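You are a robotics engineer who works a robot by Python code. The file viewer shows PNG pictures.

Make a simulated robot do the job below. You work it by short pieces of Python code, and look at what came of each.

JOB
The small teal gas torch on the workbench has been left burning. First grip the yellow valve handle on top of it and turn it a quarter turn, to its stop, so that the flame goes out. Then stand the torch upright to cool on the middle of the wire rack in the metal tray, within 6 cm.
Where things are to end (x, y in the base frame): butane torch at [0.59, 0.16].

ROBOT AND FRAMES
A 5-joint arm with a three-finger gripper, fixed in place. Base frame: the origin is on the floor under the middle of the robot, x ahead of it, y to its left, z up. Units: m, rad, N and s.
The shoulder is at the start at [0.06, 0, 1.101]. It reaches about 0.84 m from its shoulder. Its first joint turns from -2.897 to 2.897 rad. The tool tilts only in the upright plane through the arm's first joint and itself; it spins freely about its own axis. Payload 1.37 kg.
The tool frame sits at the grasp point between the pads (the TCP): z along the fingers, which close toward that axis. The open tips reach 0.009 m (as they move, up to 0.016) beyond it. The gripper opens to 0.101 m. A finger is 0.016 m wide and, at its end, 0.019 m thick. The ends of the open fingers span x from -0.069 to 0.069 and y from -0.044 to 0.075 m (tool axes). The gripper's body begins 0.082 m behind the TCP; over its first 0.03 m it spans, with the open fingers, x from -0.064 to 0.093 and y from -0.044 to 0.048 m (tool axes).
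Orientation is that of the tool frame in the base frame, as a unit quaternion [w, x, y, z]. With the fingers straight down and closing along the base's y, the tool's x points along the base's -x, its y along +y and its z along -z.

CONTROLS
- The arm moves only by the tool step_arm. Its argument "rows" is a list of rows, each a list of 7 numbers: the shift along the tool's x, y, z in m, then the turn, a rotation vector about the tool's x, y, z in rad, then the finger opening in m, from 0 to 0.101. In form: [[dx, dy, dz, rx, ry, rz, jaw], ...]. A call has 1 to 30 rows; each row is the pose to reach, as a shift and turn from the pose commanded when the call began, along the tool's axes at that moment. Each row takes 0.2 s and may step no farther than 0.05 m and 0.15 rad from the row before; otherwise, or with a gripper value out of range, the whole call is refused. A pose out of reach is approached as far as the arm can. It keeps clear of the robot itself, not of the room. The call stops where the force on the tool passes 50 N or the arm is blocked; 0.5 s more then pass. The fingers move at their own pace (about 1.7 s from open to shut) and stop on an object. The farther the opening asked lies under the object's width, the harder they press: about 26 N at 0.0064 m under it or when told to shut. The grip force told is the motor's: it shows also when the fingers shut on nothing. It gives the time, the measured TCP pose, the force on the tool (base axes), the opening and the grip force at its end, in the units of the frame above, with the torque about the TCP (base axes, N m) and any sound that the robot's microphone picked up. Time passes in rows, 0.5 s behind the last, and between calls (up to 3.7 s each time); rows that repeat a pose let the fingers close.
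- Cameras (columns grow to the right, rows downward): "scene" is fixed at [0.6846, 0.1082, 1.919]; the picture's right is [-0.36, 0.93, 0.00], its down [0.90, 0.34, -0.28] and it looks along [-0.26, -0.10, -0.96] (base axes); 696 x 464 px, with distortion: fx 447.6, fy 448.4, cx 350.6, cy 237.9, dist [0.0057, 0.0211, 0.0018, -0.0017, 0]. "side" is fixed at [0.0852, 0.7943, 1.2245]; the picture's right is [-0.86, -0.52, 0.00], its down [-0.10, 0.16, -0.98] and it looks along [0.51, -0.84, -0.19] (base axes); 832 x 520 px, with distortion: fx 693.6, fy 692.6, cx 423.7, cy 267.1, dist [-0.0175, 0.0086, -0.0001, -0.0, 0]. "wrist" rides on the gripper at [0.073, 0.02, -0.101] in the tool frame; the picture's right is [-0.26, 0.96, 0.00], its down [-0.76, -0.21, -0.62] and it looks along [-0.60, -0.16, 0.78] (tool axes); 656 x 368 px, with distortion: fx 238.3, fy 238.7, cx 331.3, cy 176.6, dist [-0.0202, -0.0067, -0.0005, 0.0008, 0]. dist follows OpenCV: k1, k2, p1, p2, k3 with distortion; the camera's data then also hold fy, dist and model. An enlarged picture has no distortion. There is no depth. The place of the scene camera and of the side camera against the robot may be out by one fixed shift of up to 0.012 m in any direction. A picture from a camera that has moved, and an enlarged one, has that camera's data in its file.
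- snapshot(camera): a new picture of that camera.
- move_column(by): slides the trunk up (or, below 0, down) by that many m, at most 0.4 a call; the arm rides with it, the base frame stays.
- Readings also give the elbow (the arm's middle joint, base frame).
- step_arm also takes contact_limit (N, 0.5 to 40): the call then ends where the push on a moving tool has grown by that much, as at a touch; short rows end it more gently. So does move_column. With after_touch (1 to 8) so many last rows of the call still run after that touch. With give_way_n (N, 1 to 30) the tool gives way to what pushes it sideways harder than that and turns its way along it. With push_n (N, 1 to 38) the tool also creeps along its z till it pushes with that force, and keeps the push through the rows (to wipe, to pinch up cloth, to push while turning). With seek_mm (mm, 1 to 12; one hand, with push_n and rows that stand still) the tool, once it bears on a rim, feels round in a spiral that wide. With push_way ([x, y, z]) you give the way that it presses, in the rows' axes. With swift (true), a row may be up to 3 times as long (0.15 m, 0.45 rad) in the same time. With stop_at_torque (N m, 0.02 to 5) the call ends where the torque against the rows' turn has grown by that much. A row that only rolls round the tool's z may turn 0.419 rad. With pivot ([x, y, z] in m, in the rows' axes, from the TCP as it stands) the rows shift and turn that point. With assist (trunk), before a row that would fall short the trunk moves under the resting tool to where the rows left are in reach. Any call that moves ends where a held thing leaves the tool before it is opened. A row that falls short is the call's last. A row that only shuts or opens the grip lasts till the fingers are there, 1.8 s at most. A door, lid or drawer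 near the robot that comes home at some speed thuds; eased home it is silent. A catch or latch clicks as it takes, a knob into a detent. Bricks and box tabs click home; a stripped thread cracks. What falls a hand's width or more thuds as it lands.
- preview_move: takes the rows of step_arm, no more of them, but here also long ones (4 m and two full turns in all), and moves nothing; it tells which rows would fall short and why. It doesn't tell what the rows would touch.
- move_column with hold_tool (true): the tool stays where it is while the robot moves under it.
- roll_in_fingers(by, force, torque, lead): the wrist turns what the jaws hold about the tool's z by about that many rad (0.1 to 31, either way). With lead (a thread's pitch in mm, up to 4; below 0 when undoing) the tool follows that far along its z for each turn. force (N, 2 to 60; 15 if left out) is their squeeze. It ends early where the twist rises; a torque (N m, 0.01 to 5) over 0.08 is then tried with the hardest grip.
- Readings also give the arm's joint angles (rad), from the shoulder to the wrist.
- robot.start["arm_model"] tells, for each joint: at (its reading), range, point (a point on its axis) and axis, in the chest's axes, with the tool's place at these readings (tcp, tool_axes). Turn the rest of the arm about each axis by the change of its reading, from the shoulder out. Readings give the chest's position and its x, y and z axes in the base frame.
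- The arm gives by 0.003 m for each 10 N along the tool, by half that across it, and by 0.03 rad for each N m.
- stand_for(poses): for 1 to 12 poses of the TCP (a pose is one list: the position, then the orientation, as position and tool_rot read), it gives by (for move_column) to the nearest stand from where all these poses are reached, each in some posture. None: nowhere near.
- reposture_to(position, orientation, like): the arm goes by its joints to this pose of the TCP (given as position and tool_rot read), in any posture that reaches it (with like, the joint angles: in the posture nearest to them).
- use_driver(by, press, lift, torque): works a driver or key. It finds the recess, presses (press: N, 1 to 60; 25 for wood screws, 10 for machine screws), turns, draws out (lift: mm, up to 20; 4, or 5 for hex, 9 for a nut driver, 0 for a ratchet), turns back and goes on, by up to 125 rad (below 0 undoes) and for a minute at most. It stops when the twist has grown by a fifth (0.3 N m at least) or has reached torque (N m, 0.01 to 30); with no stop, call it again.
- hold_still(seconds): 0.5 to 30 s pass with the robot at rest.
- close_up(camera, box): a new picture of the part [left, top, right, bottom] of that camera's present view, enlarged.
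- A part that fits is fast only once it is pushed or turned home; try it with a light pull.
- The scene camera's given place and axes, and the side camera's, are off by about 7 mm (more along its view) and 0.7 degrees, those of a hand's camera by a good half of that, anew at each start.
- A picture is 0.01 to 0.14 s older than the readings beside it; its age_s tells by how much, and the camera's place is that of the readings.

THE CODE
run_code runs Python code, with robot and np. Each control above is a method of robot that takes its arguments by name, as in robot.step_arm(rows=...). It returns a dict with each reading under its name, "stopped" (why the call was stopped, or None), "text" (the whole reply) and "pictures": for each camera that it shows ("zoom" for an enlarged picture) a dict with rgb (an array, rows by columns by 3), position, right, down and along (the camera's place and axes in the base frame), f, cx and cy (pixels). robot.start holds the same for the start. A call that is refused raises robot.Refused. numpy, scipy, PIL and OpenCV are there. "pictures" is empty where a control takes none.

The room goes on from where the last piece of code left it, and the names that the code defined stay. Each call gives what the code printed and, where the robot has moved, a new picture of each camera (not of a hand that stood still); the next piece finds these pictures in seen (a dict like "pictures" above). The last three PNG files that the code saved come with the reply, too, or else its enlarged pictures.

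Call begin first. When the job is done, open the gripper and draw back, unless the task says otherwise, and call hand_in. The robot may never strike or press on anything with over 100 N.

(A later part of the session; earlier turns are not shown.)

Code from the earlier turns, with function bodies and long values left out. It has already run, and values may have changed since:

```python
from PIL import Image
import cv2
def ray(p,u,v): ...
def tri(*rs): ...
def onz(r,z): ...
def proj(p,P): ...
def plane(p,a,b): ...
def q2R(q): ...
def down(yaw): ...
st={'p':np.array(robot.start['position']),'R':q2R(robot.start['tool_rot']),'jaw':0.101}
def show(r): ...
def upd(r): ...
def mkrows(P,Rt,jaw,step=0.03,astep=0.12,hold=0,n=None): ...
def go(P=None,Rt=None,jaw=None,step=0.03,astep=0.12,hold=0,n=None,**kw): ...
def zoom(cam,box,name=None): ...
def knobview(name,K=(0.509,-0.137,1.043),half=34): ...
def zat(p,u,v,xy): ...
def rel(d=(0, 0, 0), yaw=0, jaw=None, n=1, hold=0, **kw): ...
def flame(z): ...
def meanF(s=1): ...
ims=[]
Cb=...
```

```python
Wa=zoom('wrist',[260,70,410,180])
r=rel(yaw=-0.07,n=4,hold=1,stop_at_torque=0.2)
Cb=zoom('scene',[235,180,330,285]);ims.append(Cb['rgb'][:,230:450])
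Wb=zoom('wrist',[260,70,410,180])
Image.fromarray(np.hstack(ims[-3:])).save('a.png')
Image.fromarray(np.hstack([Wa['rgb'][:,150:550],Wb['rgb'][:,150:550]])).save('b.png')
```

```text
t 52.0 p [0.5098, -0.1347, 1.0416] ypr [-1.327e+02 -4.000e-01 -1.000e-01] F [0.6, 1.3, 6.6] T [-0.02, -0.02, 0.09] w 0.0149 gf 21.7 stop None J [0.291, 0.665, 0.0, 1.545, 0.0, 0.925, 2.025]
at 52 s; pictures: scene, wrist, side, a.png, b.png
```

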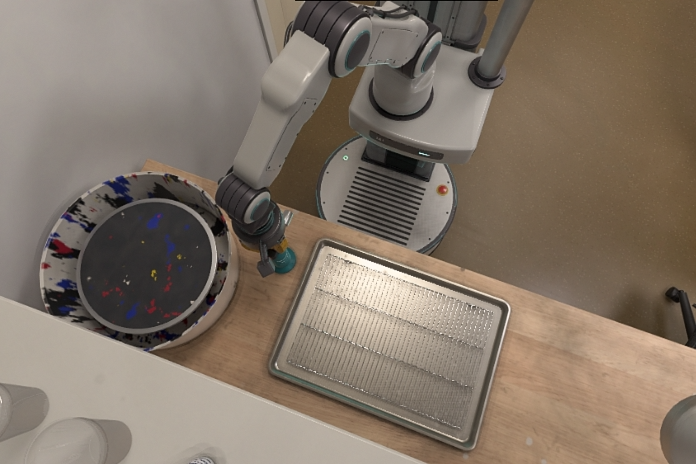

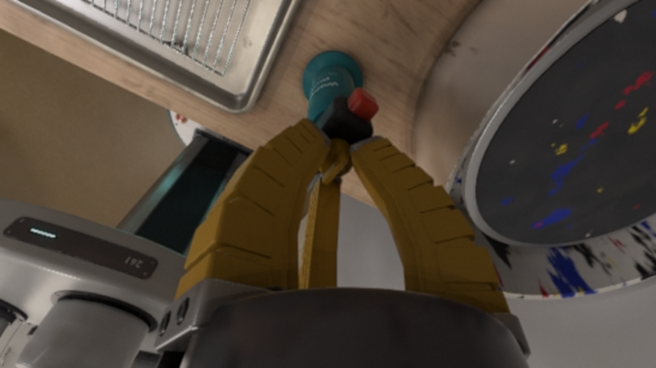

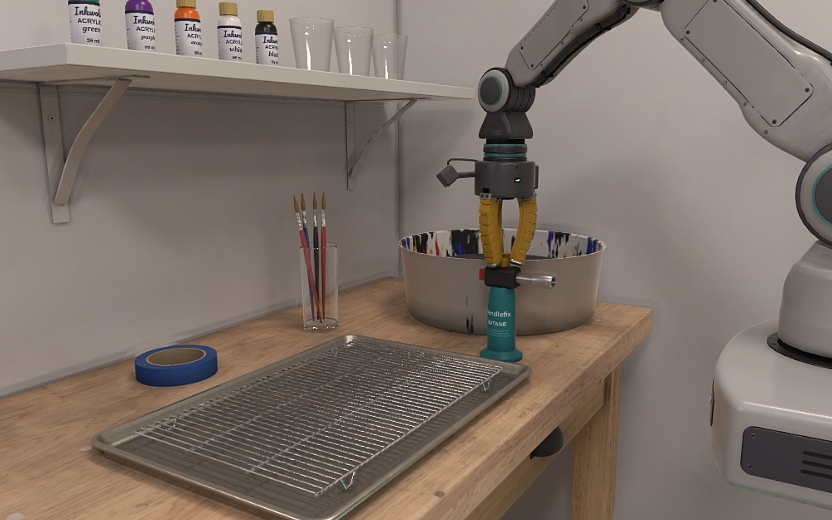

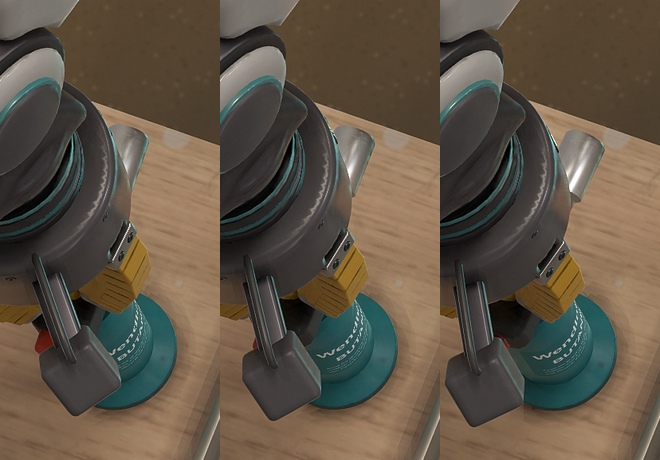

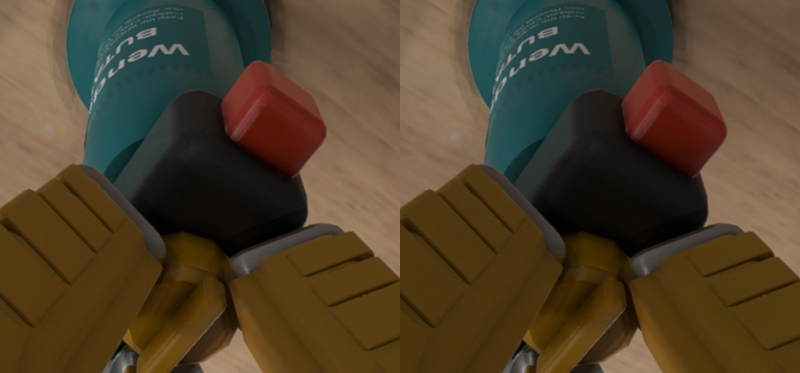

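```python
r=rel((0,0,0.002),n=2,hold=1)
r=rel(jaw=0.036,hold=2)
r=rel((0,0,0.045),n=5,hold=0)
r=rel(yaw=np.radians(72.7),jaw=0.045,n=10,hold=1)
Va=knobview('closed');Image.fromarray(Va['rgb']).save('b.png')
Sc=zoom('side',[460,235,600,375],'c.png')
```

```text
t 52.7 p [0.5098, -0.1346, 1.0418] ypr [-1.329e+02 -3.000e-01 -1.000e-01] F [1.0, -0.3, 3.7] T [0.01, -0.03, 0.05] w 0.0139 gf 21.1 stop None J [0.291, 0.663, 0.0, 1.546, 0.0, 0.925, 2.028]
t 53.9 p [0.5105, -0.1334, 1.041] ypr [-1.329e+02 -3.000e-01 -1.000e-01] F [0.5, 0.3, 0.3] T [0.0, -0.04, -0.01] w 0.0357 gf 3.6 stop None J [0.29, 0.665, 0.0, 1.548, 0.0, 0.923, 2.028]
t 55.4 p [0.5085, -0.1342, 1.0862] ypr [-1.329e+02 -3.000e-01 -1.000e-01] F [0.5, 0.1, 0.6] T [0.03, 0.01, 0.01] w 0.0357 gf 3.9 stop None J [0.291, 0.606, 0.0, 1.475, 0.0, 1.054, 2.026]
t 57.8 p [0.509, -0.1337, 1.0857] ypr [-60.2  -0.5  -0.1] F [-0.5, 0.1, 0.4] T [0.03, 0.02, 0.03] w 0.0437 gf 2.6 stop None J [0.291, 0.607, 0.0, 1.477, 0.0, 1.052, 0.759]
at 58 s; pictures: scene, wrist, side, b.png, c.png
```

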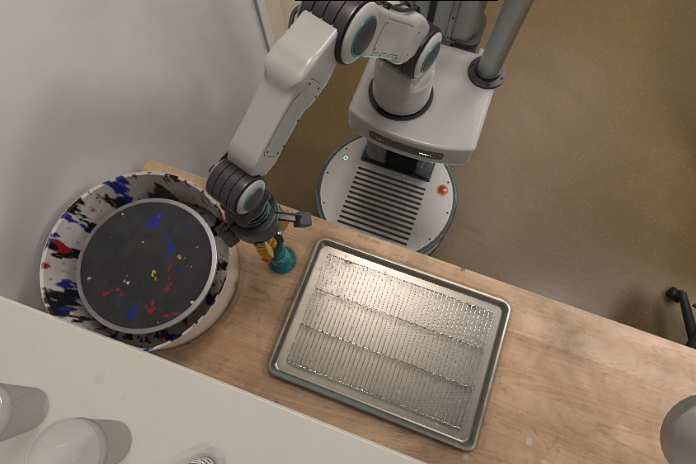

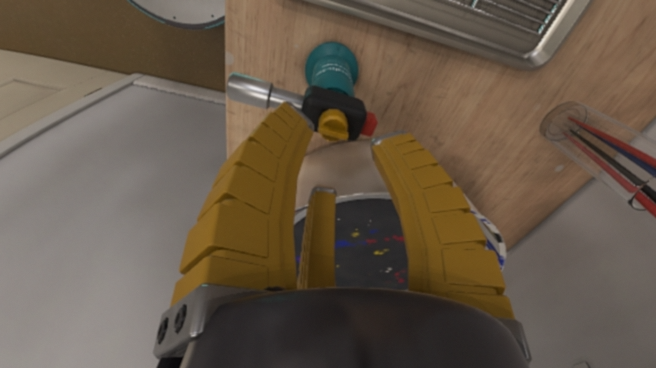

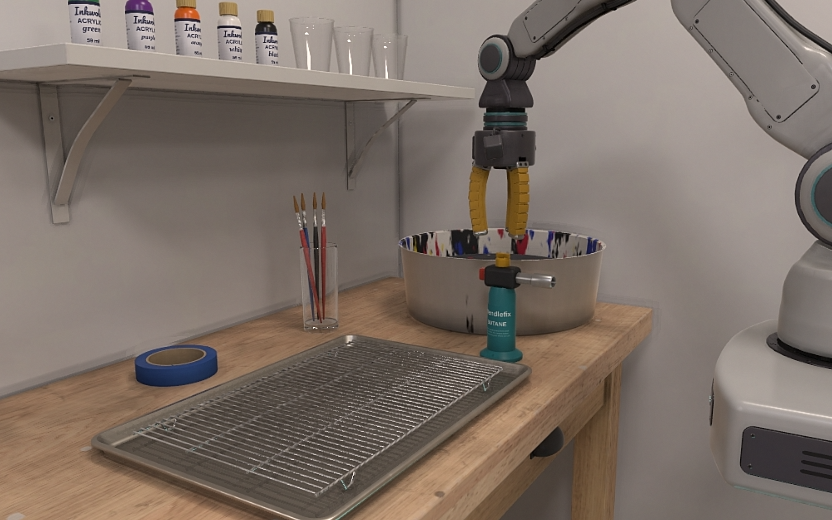

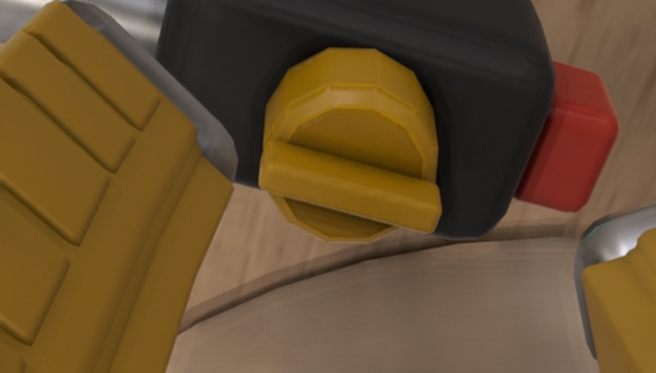

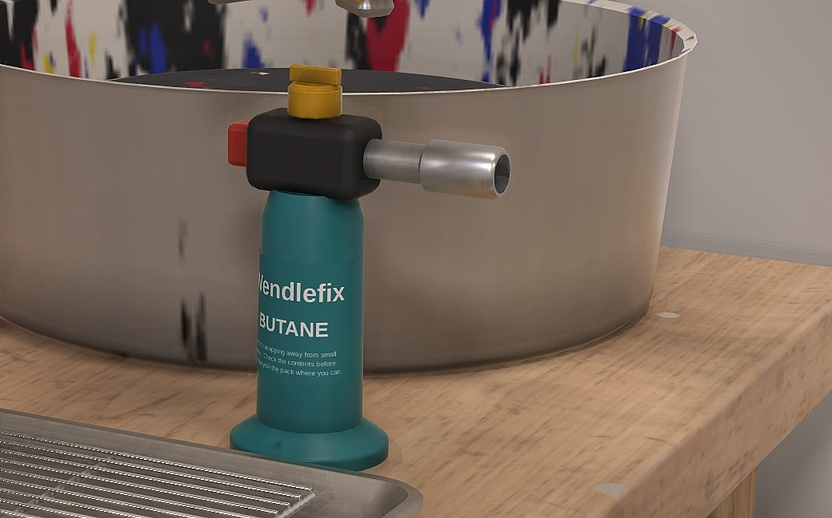

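```python
r=go([0.5099,-0.1355,1.046],down(np.radians(-60)),0.033,step=0.005,hold=1,contact_limit=4)
r=rel((0.5099-st['p'][0],-0.1355-st['p'][1],1.0405-st['p'][2]),jaw=0.027,n=3,hold=2,contact_limit=4)
Sc=zoom('side',[450,210,560,296],'c.png')
Wc=zoom('wrist',[295,125,385,195],'b.png')
meanF()
```

```text
t 59.7 p [0.51, -0.1358, 1.0454] ypr [-60.1   0.2   0.1] F [-0.1, 0.3, -0.3] T [0.0, 0.02, 0.0] w 0.0322 gf 3.7 stop None J [0.295, 0.667, 0.0, 1.524, 0.0, 0.955, 0.754]
t 60.9 p [0.5095, -0.1372, 1.0411] ypr [-60.1   0.2   0.1] F [0.9, -0.4, 0.0] T [0.0, -0.01, -0.01] w 0.0265 gf 3.8 stop None J [0.295, 0.674, 0.0, 1.527, 0.0, 0.942, 0.754]
meanF [-0.12, 0.04, 0.16] T [0.0, 0.0, 0.02] p [0.5094, -0.1371, 1.0412] w 0.0265 3.7
at 62 s; pictures: scene, wrist, side, c.png, b.png
```

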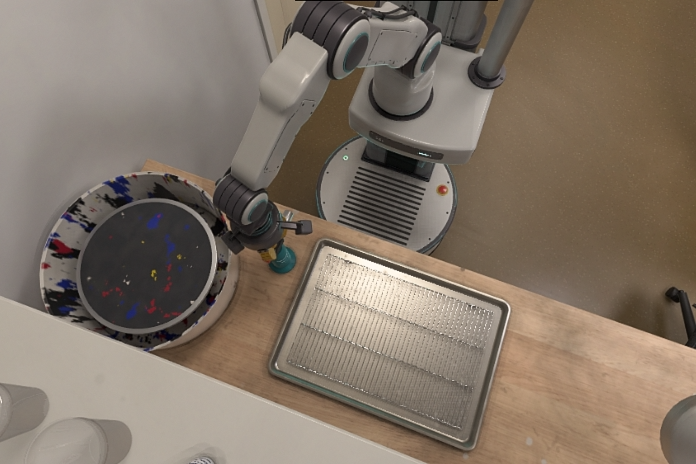

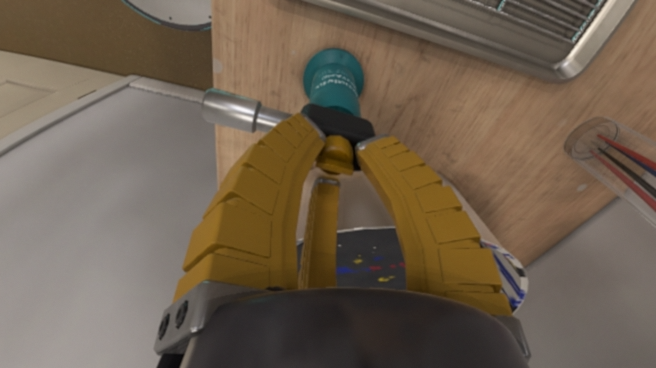

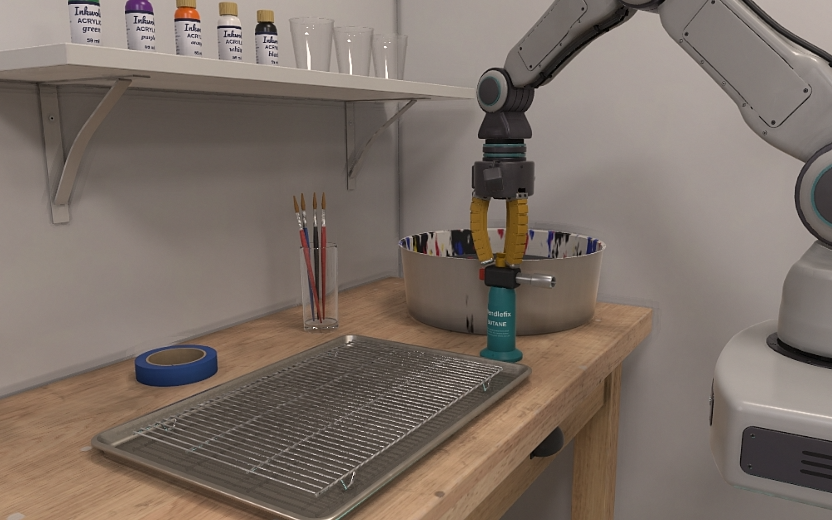

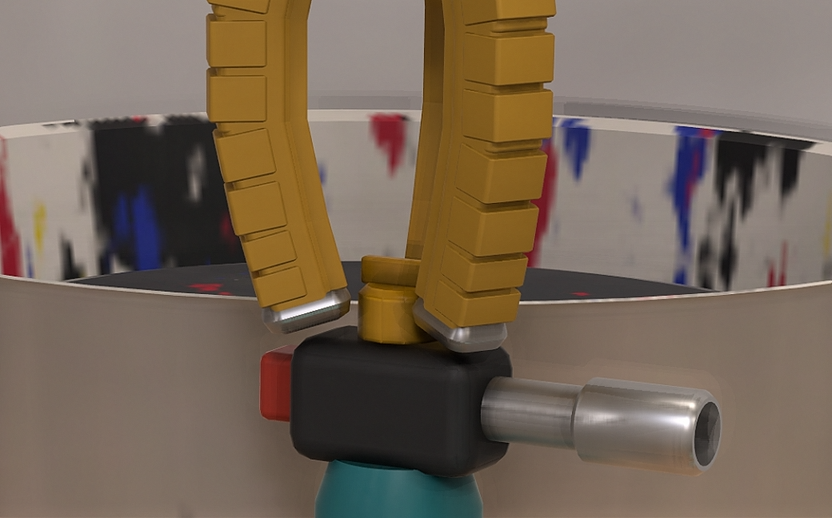

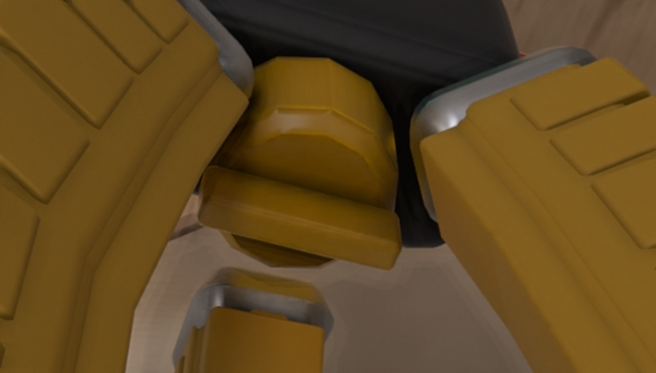

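```python
r=rel((-0.0008,0.001,-0.0012),jaw=0.027,n=2,hold=1)
r=rel(jaw=0.017,hold=2)
r=rel(jaw=0.008,hold=3)
meanF()
Sa=zoom('side',[440,225,600,375],'a.png')
Wa=zoom('wrist',[295,125,385,195])
r=rel((0,0,0.011),n=8,hold=1)
meanF(3)
Sc=zoom('side',[440,225,600,375],'c.png')
Wb=zoom('wrist',[295,125,385,195])
Image.fromarray(np.hstack([Wa['rgb'][:,130:530],Wb['rgb'][:,130:530]])).save('b.png')
```

```text
t 62.7 p [0.5107, -0.1355, 1.0389] ypr [-60.1   0.2   0.1] F [0.5, -0.1, 0.1] T [-0.02, -0.01, 0.02] w 0.0265 gf 3.4 stop None J [0.293, 0.675, 0.0, 1.532, 0.0, 0.937, 0.756]
t 64.1 p [0.5104, -0.1359, 1.04] ypr [-60.1   0.2   0.1] F [-1.3, 0.2, 0.7] T [0.0, 0.0, -0.04] w 0.0176 gf 12.3 stop None J [0.293, 0.672, 0.0, 1.536, 0.0, 0.935, 0.756]
t 65.3 p [0.5095, -0.1359, 1.0411] ypr [-60.1   0.2   0.1] F [-0.6, -1.3, 2.7] T [0.01, 0.0, 0.0] w 0.0152 gf 22.0 stop None J [0.293, 0.672, 0.0, 1.534, 0.0, 0.937, 0.756]
meanF [-0.67, -0.52, 3.09] T [-0.01, 0.0, 0.01] p [0.5095, -0.1358, 1.0411] w 0.0152 20.9
t 68.3 p [0.509, -0.135, 1.0502] ypr [-60.1   0.2   0.1] F [0.4, 0.3, -1.6] T [0.01, -0.02, 0.01] w 0.0141 gf 18.8 stop None J [0.291, 0.654, 0.0, 1.525, 0.0, 0.963, 0.757]
meanF [0.1, 0.02, -2.07] T [0.01, 0.0, 0.02] p [0.509, -0.1351, 1.0499] w 0.0141 19.1
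at 71 s; pictures: scene, wrist, side, a.png, c.png, b.png
```

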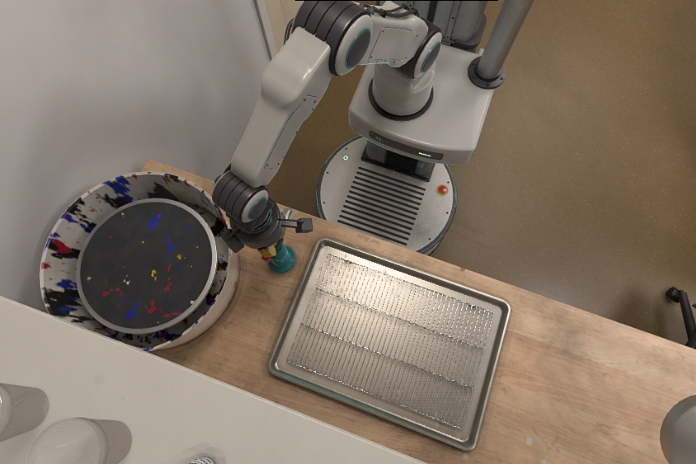

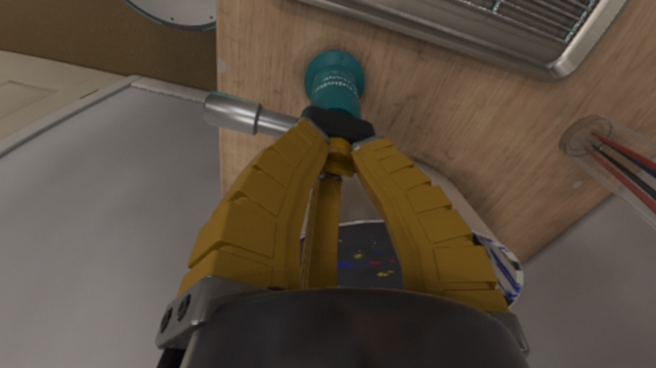

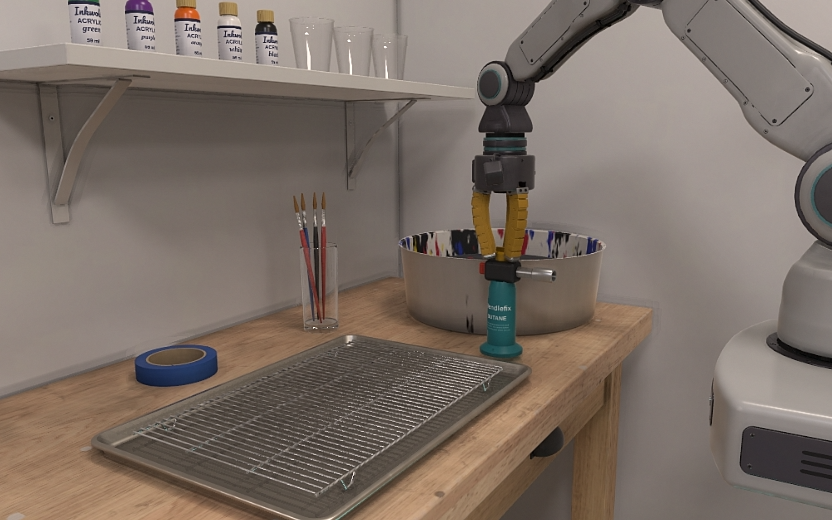

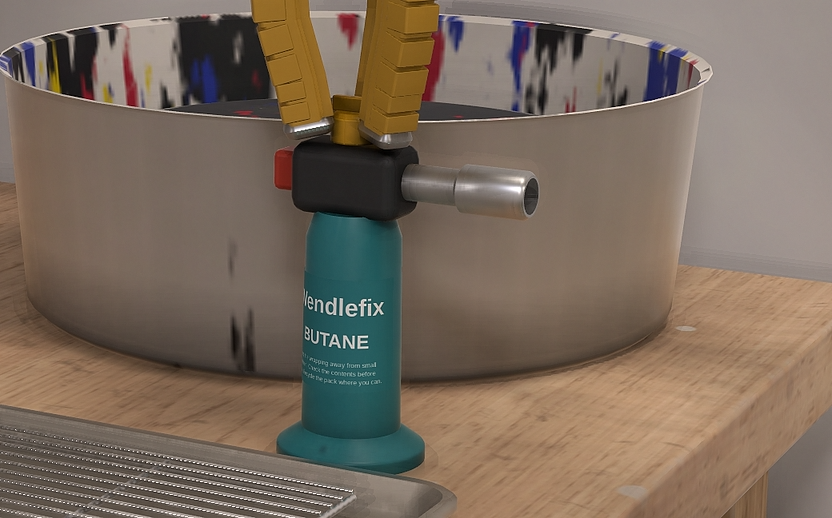

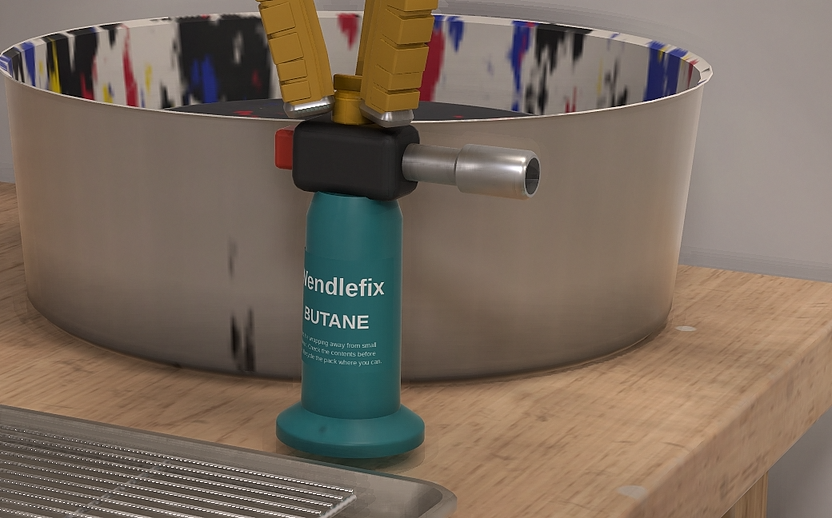

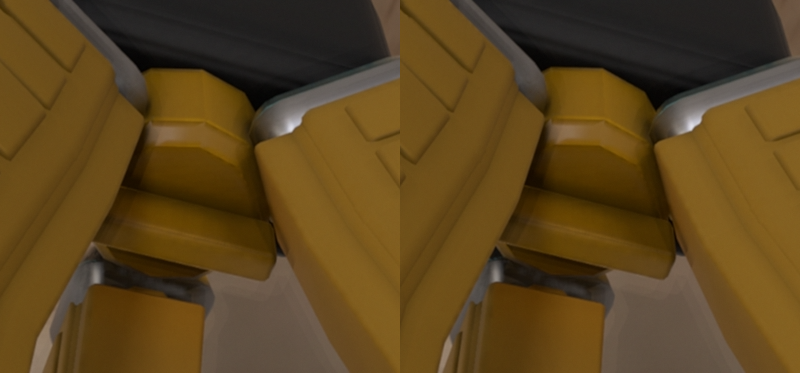

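```python
r=rel((0,0,0.042),n=14,hold=1)
meanF(2)
Sc=zoom('side',[420,205,600,385],'c.png')
Wc=zoom('wrist',[295,125,385,195])
Image.fromarray(np.hstack([Wb['rgb'][:,130:530],Wc['rgb'][:,130:530]])).save('b.png')
print(robot.preview_move(rows=mkrows([0.588,0.162,st['p'][2]],st['R'],0.008,n=28))['text'])
```

```text
t 74.3 p [0.5107, -0.1356, 1.0934] ypr [-60.1   0.2   0.1] F [0.1, 0.6, -1.7] T [0.01, -0.03, -0.03] w 0.0141 gf 19.6 stop None J [0.291, 0.606, 0.0, 1.449, 0.0, 1.089, 0.757]
meanF [0.08, -0.08, -1.82] T [0.0, -0.02, 0.01] p [0.5105, -0.1356, 1.0933] w 0.0141 19.4
every row is in reach
at 76 s; pictures: scene, wrist, side, c.png, b.png
```

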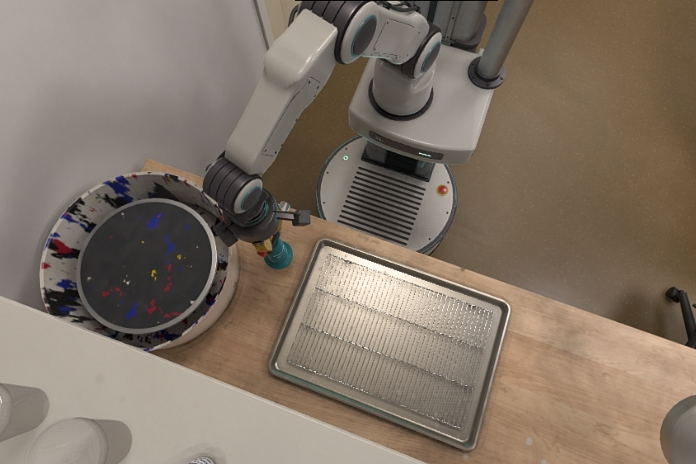

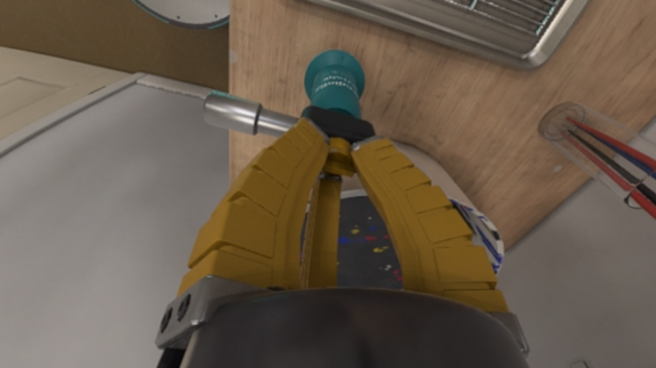

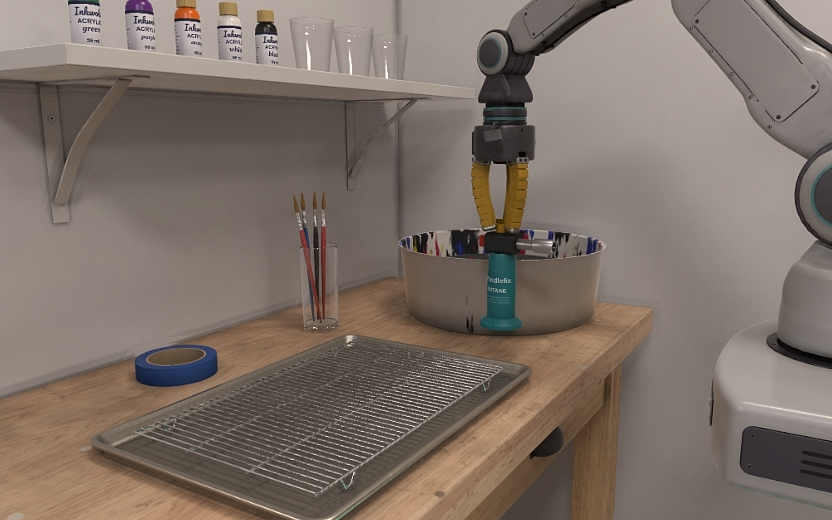

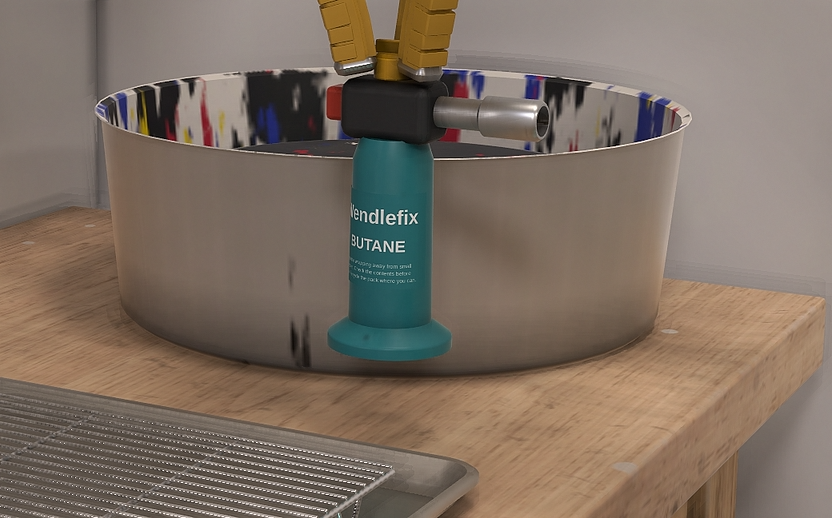

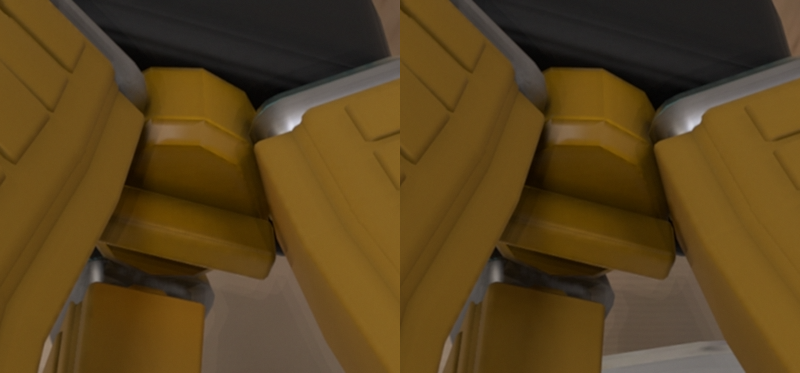

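```python
def smooth(d,n=30,**kw):
    dp=st['R'].inv().apply(np.array(d,float))
    s=[(1-np.cos(np.pi*i/n))/2 for i in range(1,n+1)]
    rows=[[float(x) for x in [*(dp*k),0,0,0,st['jaw']]] for k in s]
    r=robot.step_arm(rows=rows,**kw);upd(r);show(r);return r
r=smooth([0.588-st['p'][0],0.162-st['p'][1],0])
meanF(1)
Sc=zoom('side',[200,220,440,460],'c.png')
Wd=zoom('wrist',[295,125,385,195])
Image.fromarray(np.hstack([Wc['rgb'][:,130:530],Wd['rgb'][:,130:530]])).save('b.png')
```

```text
t 83.4 p [0.5867, 0.163, 1.0922] ypr [-60.1   0.1   0.1] F [1.5, -0.3, -1.5] T [-0.03, 0.0, 0.01] w 0.0141 gf 19.2 stop None J [-0.297, 0.895, 0.0, 0.874, 0.0, 1.372, 1.346]
meanF [0.21, -0.06, -2.07] T [-0.03, -0.01, 0.01] p [0.5867, 0.163, 1.0919] w 0.0141 19.0
at 84 s; pictures: scene, wrist, side, c.png, b.png
```

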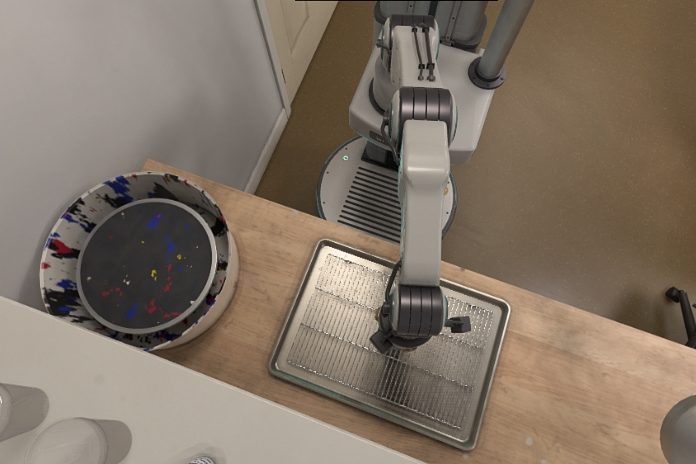

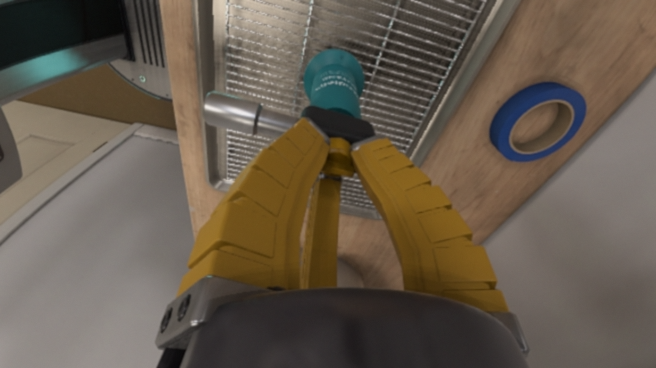

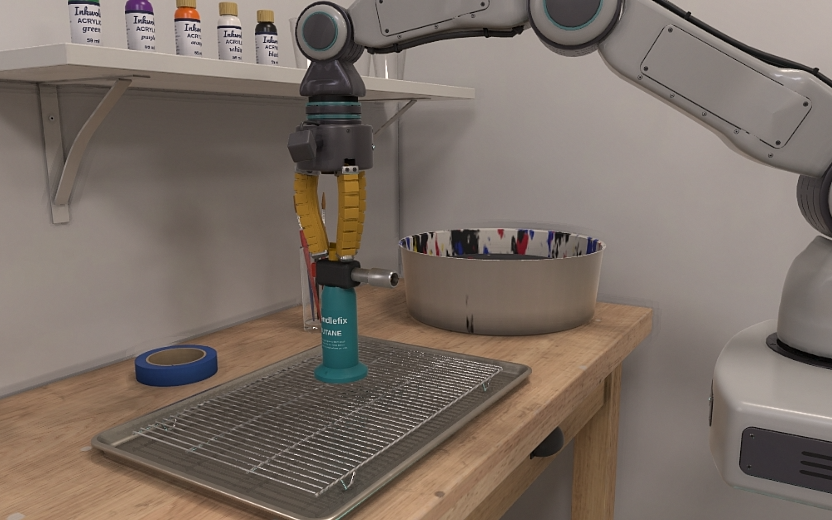

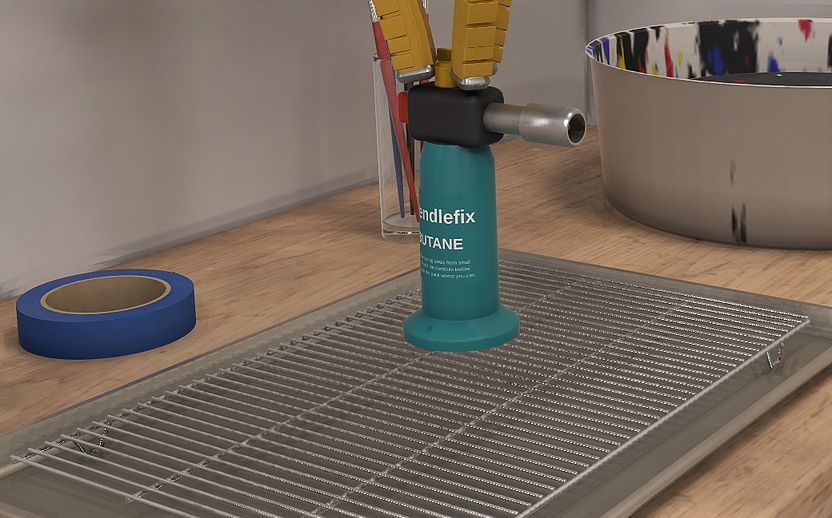

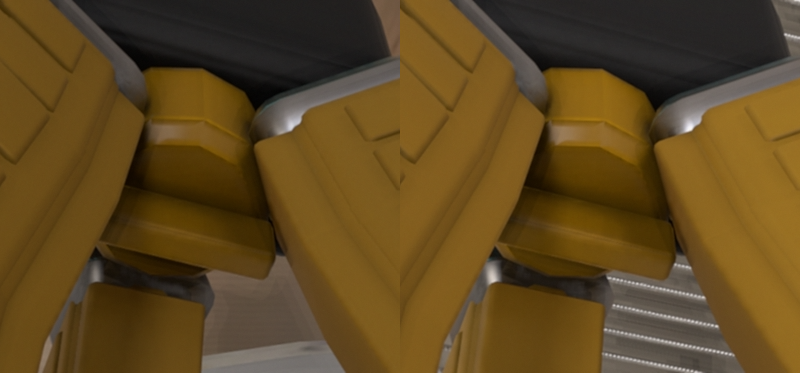

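```python
r=rel((0.001,-0.001,-0.042),n=28,contact_limit=3)
print(r['text'])
meanF(1)
Sc=zoom('side',[220,240,440,440],'c.png')
```

```text
t 89.2 p [0.5873, 0.1623, 1.0632] ypr [-60.1   0.2  -0. ] F [0.3, -0.2, -0.6] T [-0.01, -0.03, 0.01] w 0.0141 gf 19.5 stop stopped in row 21: the force on the tool changed by as much as was asked; the commanded pose now lies on the row's line, as far along as the tool got J [-0.295, 0.915, 0.0, 0.944, 0.0, 1.286, 1.344]
time: 89.2
position: [0.5873, 0.1623, 1.0632]
tool_rot: [-0.001, 0.501, 0.866, -0.001]
ft_force: [0.3, -0.2, -0.6]
wrist_torque: [-0.01, -0.03, 0.01]
grip_width: 0.0141
grip_force: 19.5
joint angles: [-0.295, 0.915, 0.0, 0.944, 0.0, 1.286, 1.344]
elbow: [0.3363, 0.0802, 1.3423]
joints allow a turn about the tool's z of: [1.571, -4.363]
trunk travel left (down, up): [-0.56, 0.03]
chest position: [0.0007, 0.0009, 1.1604]
chest axes: [[1.0, 0.0, -0.0004], [0.0, 1.0, -0.0012], [0.0004, 0.0012, 1.0]]
stopped in row 21: the force on the tool changed by as much as was asked; the commanded pose now lies on the row's line, as far along as the tool got
meanF [0.04, 0.23, -0.83] T [-0.02, 0.0, -0.03] p [0.5873, 0.1624, 1.0632] w 0.0141 19.5
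at 90 s; pictures: scene, wrist, side, c.png
```

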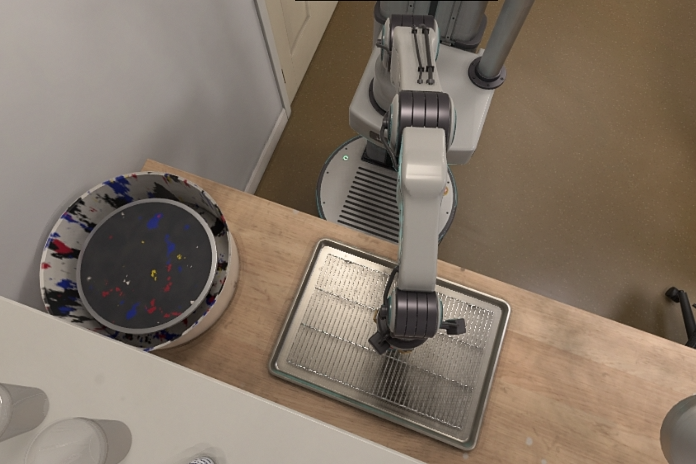

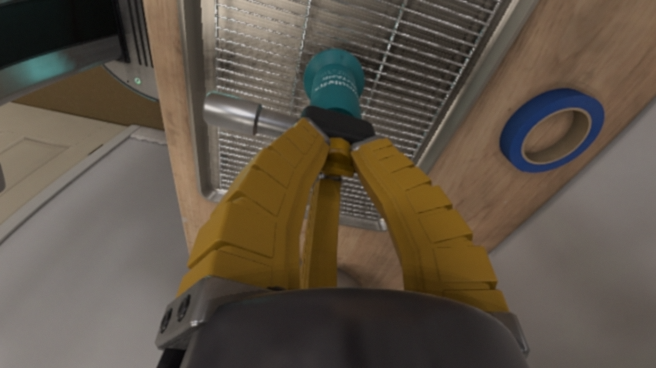

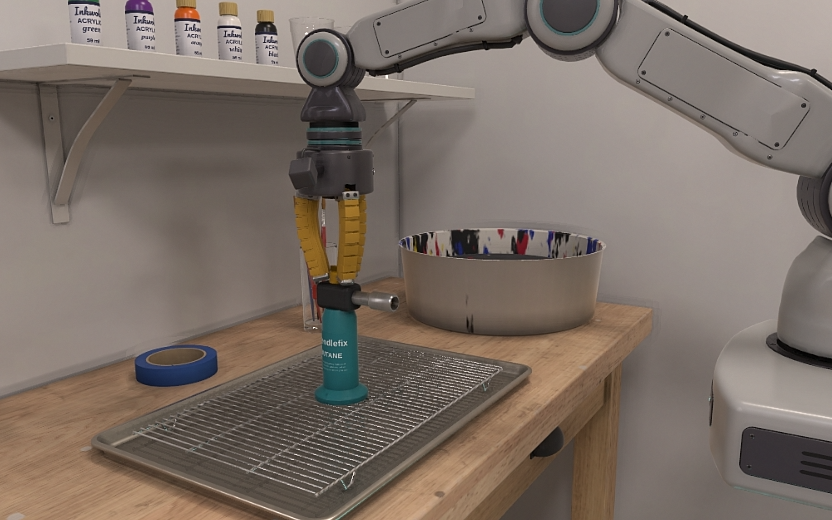

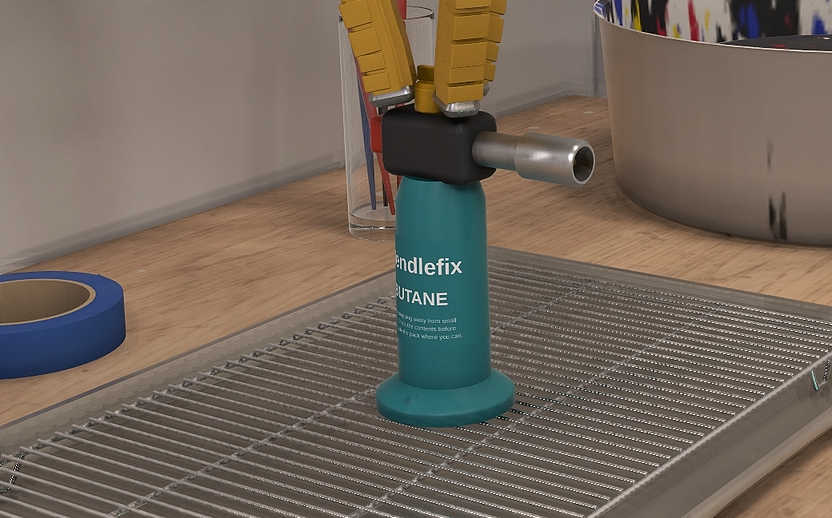

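```python
r=rel((0,0,-0.0008),n=2,hold=1)
meanF(1)
r=rel(jaw=0.02,hold=2)
r=rel(jaw=0.045,hold=3)
Sa=zoom('side',[220,240,440,440],'a.png')
r=rel((0,0,0.05),n=8,hold=1)
Vf=knobview('final',K=(0.5875,0.1623,1.065),half=45);Image.fromarray(Vf['rgb']).save('b.png')
Sc=zoom('side',[220,240,440,440],'c.png')
```

```text
t 90.8 p [0.5873, 0.1624, 1.0632] ypr [-60.1   0.2  -0. ] F [-0.6, -0.2, -1.3] T [-0.02, 0.01, 0.05] w 0.0141 gf 19.3 stop None J [-0.295, 0.915, 0.0, 0.944, 0.0, 1.285, 1.344]
meanF [-0.25, 0.21, -0.93] T [-0.01, 0.02, 0.03] p [0.5873, 0.1624, 1.0632] w 0.0141 19.7
t 92.8 p [0.5873, 0.1624, 1.0628] ypr [-60.1   0.2  -0. ] F [1.8, -0.4, -0.2] T [0.01, -0.01, 0.0] w 0.0193 gf 6.0 stop None J [-0.295, 0.915, 0.0, 0.944, 0.0, 1.285, 1.346]
t 94.2 p [0.5869, 0.1622, 1.0627] ypr [-60.1   0.3   0. ] F [0.4, -0.1, -1.1] T [-0.01, -0.01, 0.0] w 0.0439 gf 3.3 stop None J [-0.295, 0.915, 0.0, 0.948, 0.0, 1.285, 1.344]
t 96.2 p [0.5869, 0.1613, 1.1115] ypr [-60.1   0.2  -0. ] F [0.0, -0.5, 0.3] T [0.02, 0.01, -0.02] w 0.0439 gf 2.7 stop None J [-0.297, 0.899, 0.0, 0.791, 0.0, 1.454, 1.346]
at 96 s; pictures: scene, wrist, side, a.png, b.png, c.png
```

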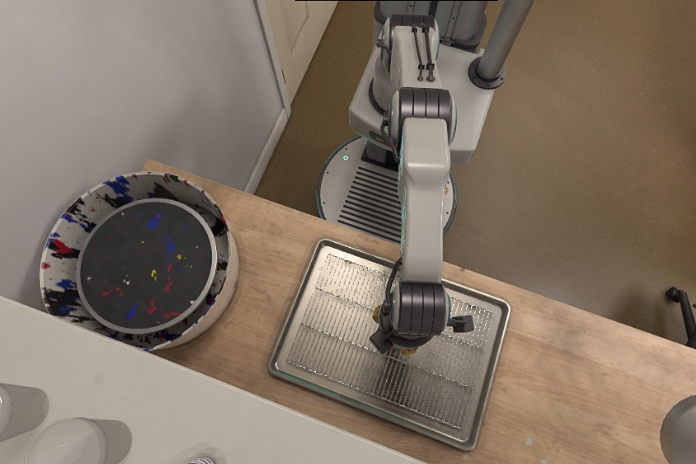

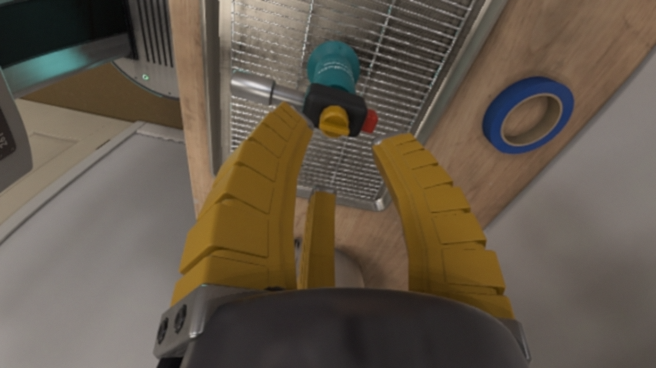

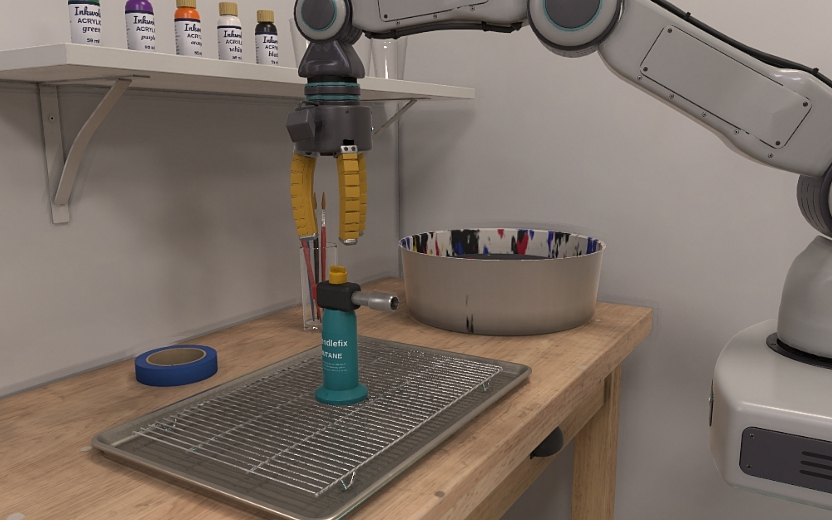

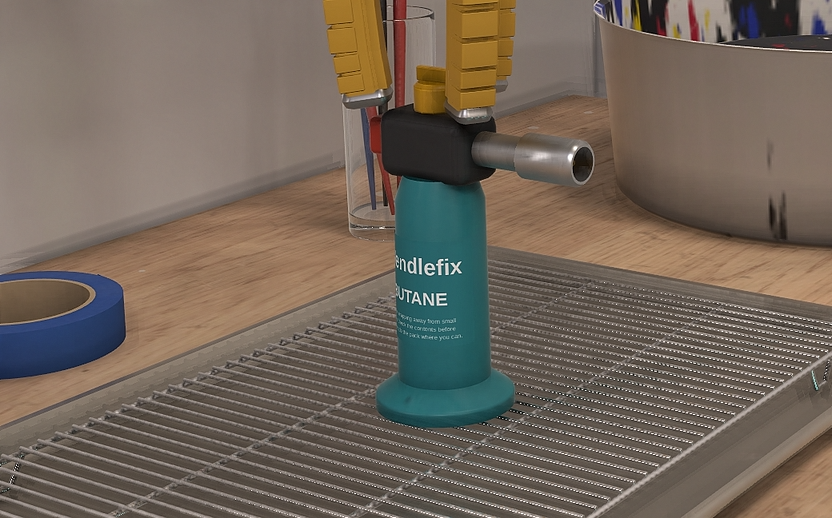

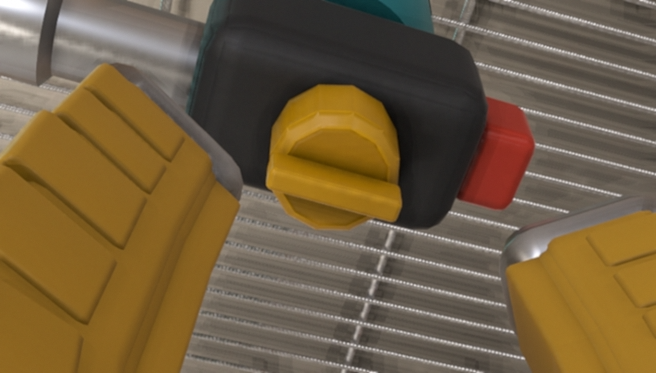

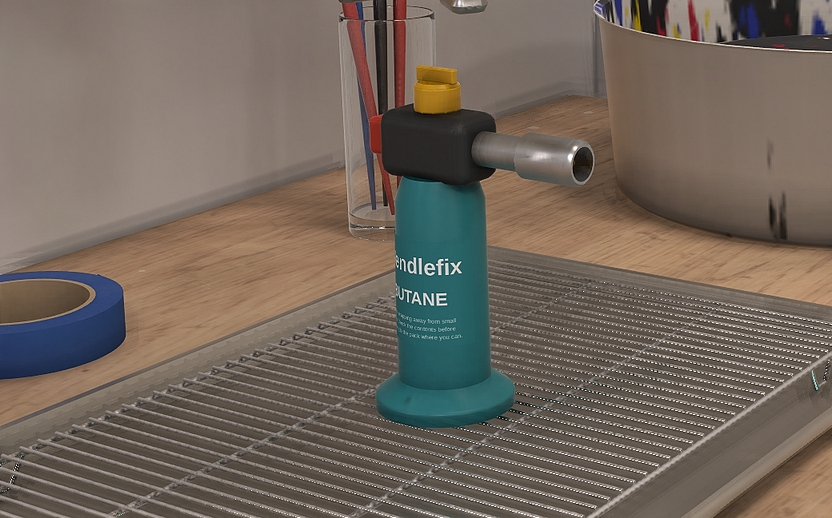

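```python
r=go([0.56,0.14,1.17],down(np.radians(-60)),0.07,step=0.015)
r=go([0.40,-0.10,1.28],down(np.radians(-20)),0.101,step=0.025)
robot.hold_still(seconds=3)
Ce=zoom('scene',[345,295,435,385],'a.png')
Se=zoom('side',[220,240,440,440],'c.png')
def ycent(z):
    a=z['rgb'].astype(int);m=((a[...,0]>110)&(a[...,2]<0.35*a[...,0])&(a[...,1]>0.55*a[...,0])).astype(np.uint8)
    n,lab,s,c=cv2.connectedComponentsWithStats(m);i=1+np.argmax(s[1:,4]);return c[i]
print('knob',tri(ray(Ce,*ycent(Ce)),ray(Se,*ycent(Se))))
def ang(z,a,b,h):
    d=onz(ray(z,*b),h)-onz(ray(z,*a),h);return round(float(np.degrees(np.arctan2(d[1],d[0]))),1)
print('ridge',ang(Vf,(270,180),(400,211),1.068),'head edge',ang(Vf,(240,32),(450,76),1.048))
```

```text
t 97.7 p [0.5594, 0.141, 1.1712] ypr [-60.3   0.2  -0. ] F [-0.1, 0.4, 0.5] T [0.01, -0.05, 0.01] w 0.0689 gf 1.9 stop None J [-0.274, 0.747, 0.0, 0.874, 0.0, 1.522, 1.323]
t 100.7 p [0.402, -0.1029, 1.2814] ypr [-19.8  -0.3  -0.1] F [-0.2, 0.1, -0.3] T [0.0, 0.03, 0.01] w 0.099 gf 0.2 stop None J [0.293, 0.173, 0.0, 1.422, 0.0, 1.541, 0.051]
knob (array([0.5831, 0.1647, 1.0638]), [0.0009, 0.0009])
ridge 0.0 head edge 2.6
at 104 s; pictures: scene, wrist, side, a.png, c.png
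```

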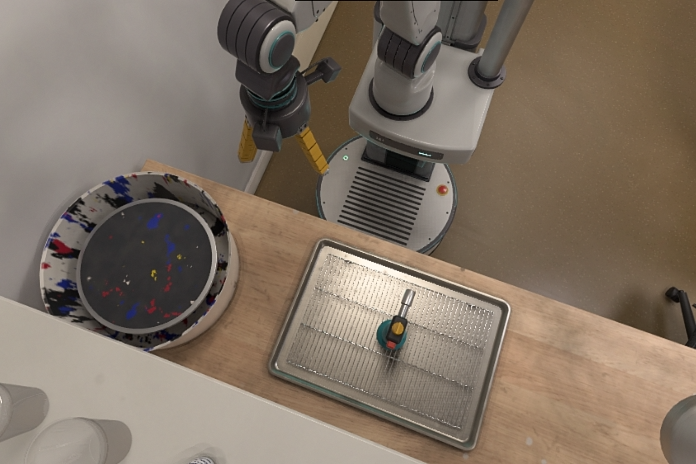

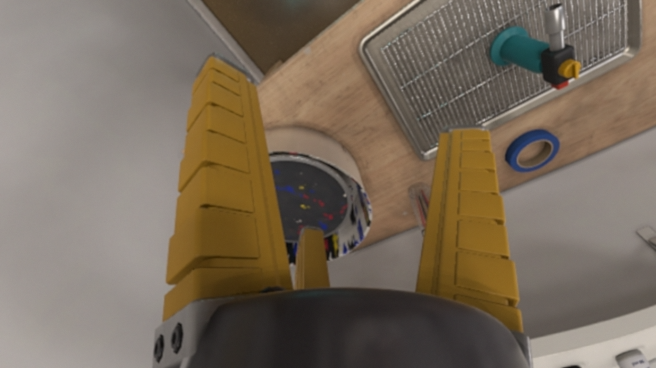

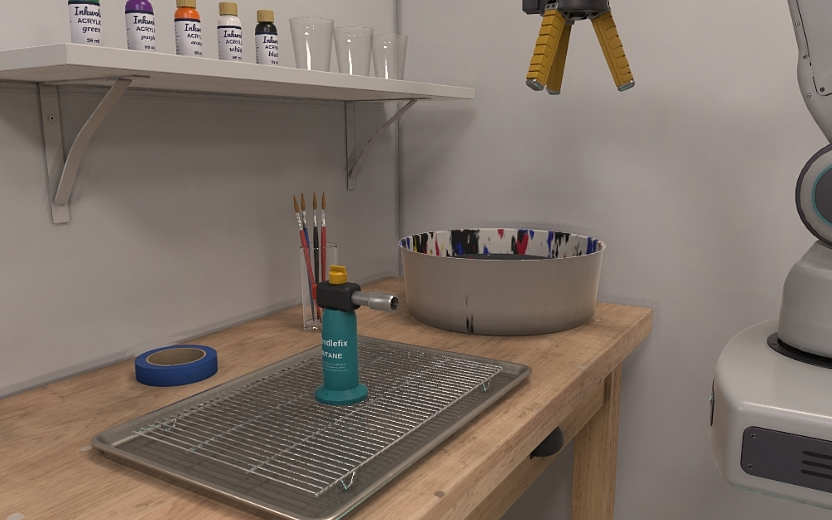

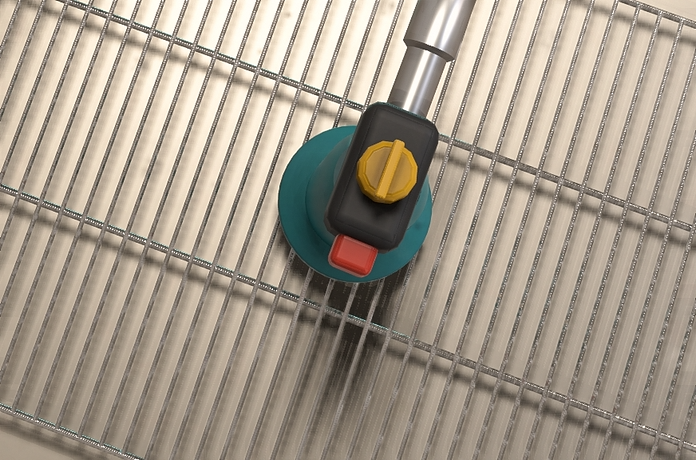

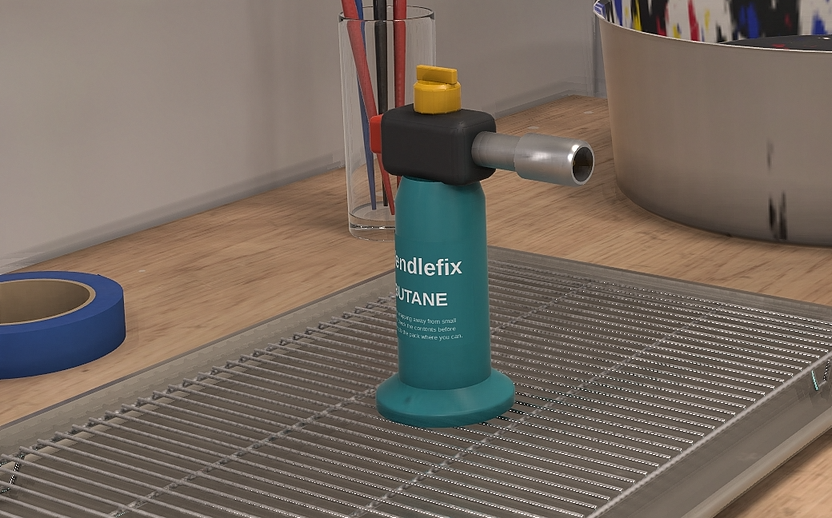

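```python
a=Ce['rgb'].astype(int)
big=cv2.resize(Ce['rgb'][60:300,290:480],None,fx=3,fy=3,interpolation=cv2.INTER_CUBIC)
# turn the picture so the button-to-nozzle line is upright
t=np.degrees(np.arctan2(440-353,255-0))
M=cv2.getRotationMatrix2D((290,335),t,1);out=cv2.warpAffine(big,M,(570,720))
for x in (278,314): cv2.line(out,(x,0),(x,720),(0,255,0),1)
Image.fromarray(out).save('a.png');print(t)
```

```text
18.83843355798076
at 104 s; pictures: a.png
```

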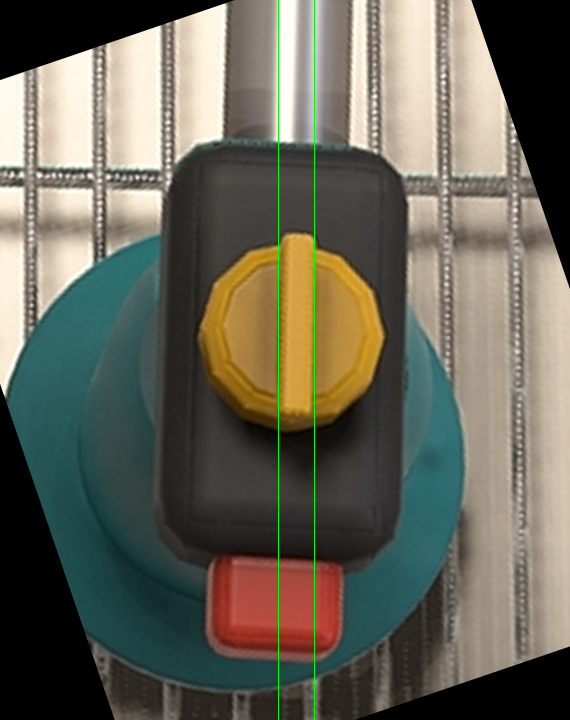

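Request:
hand_in()

```text
Handed in.
```

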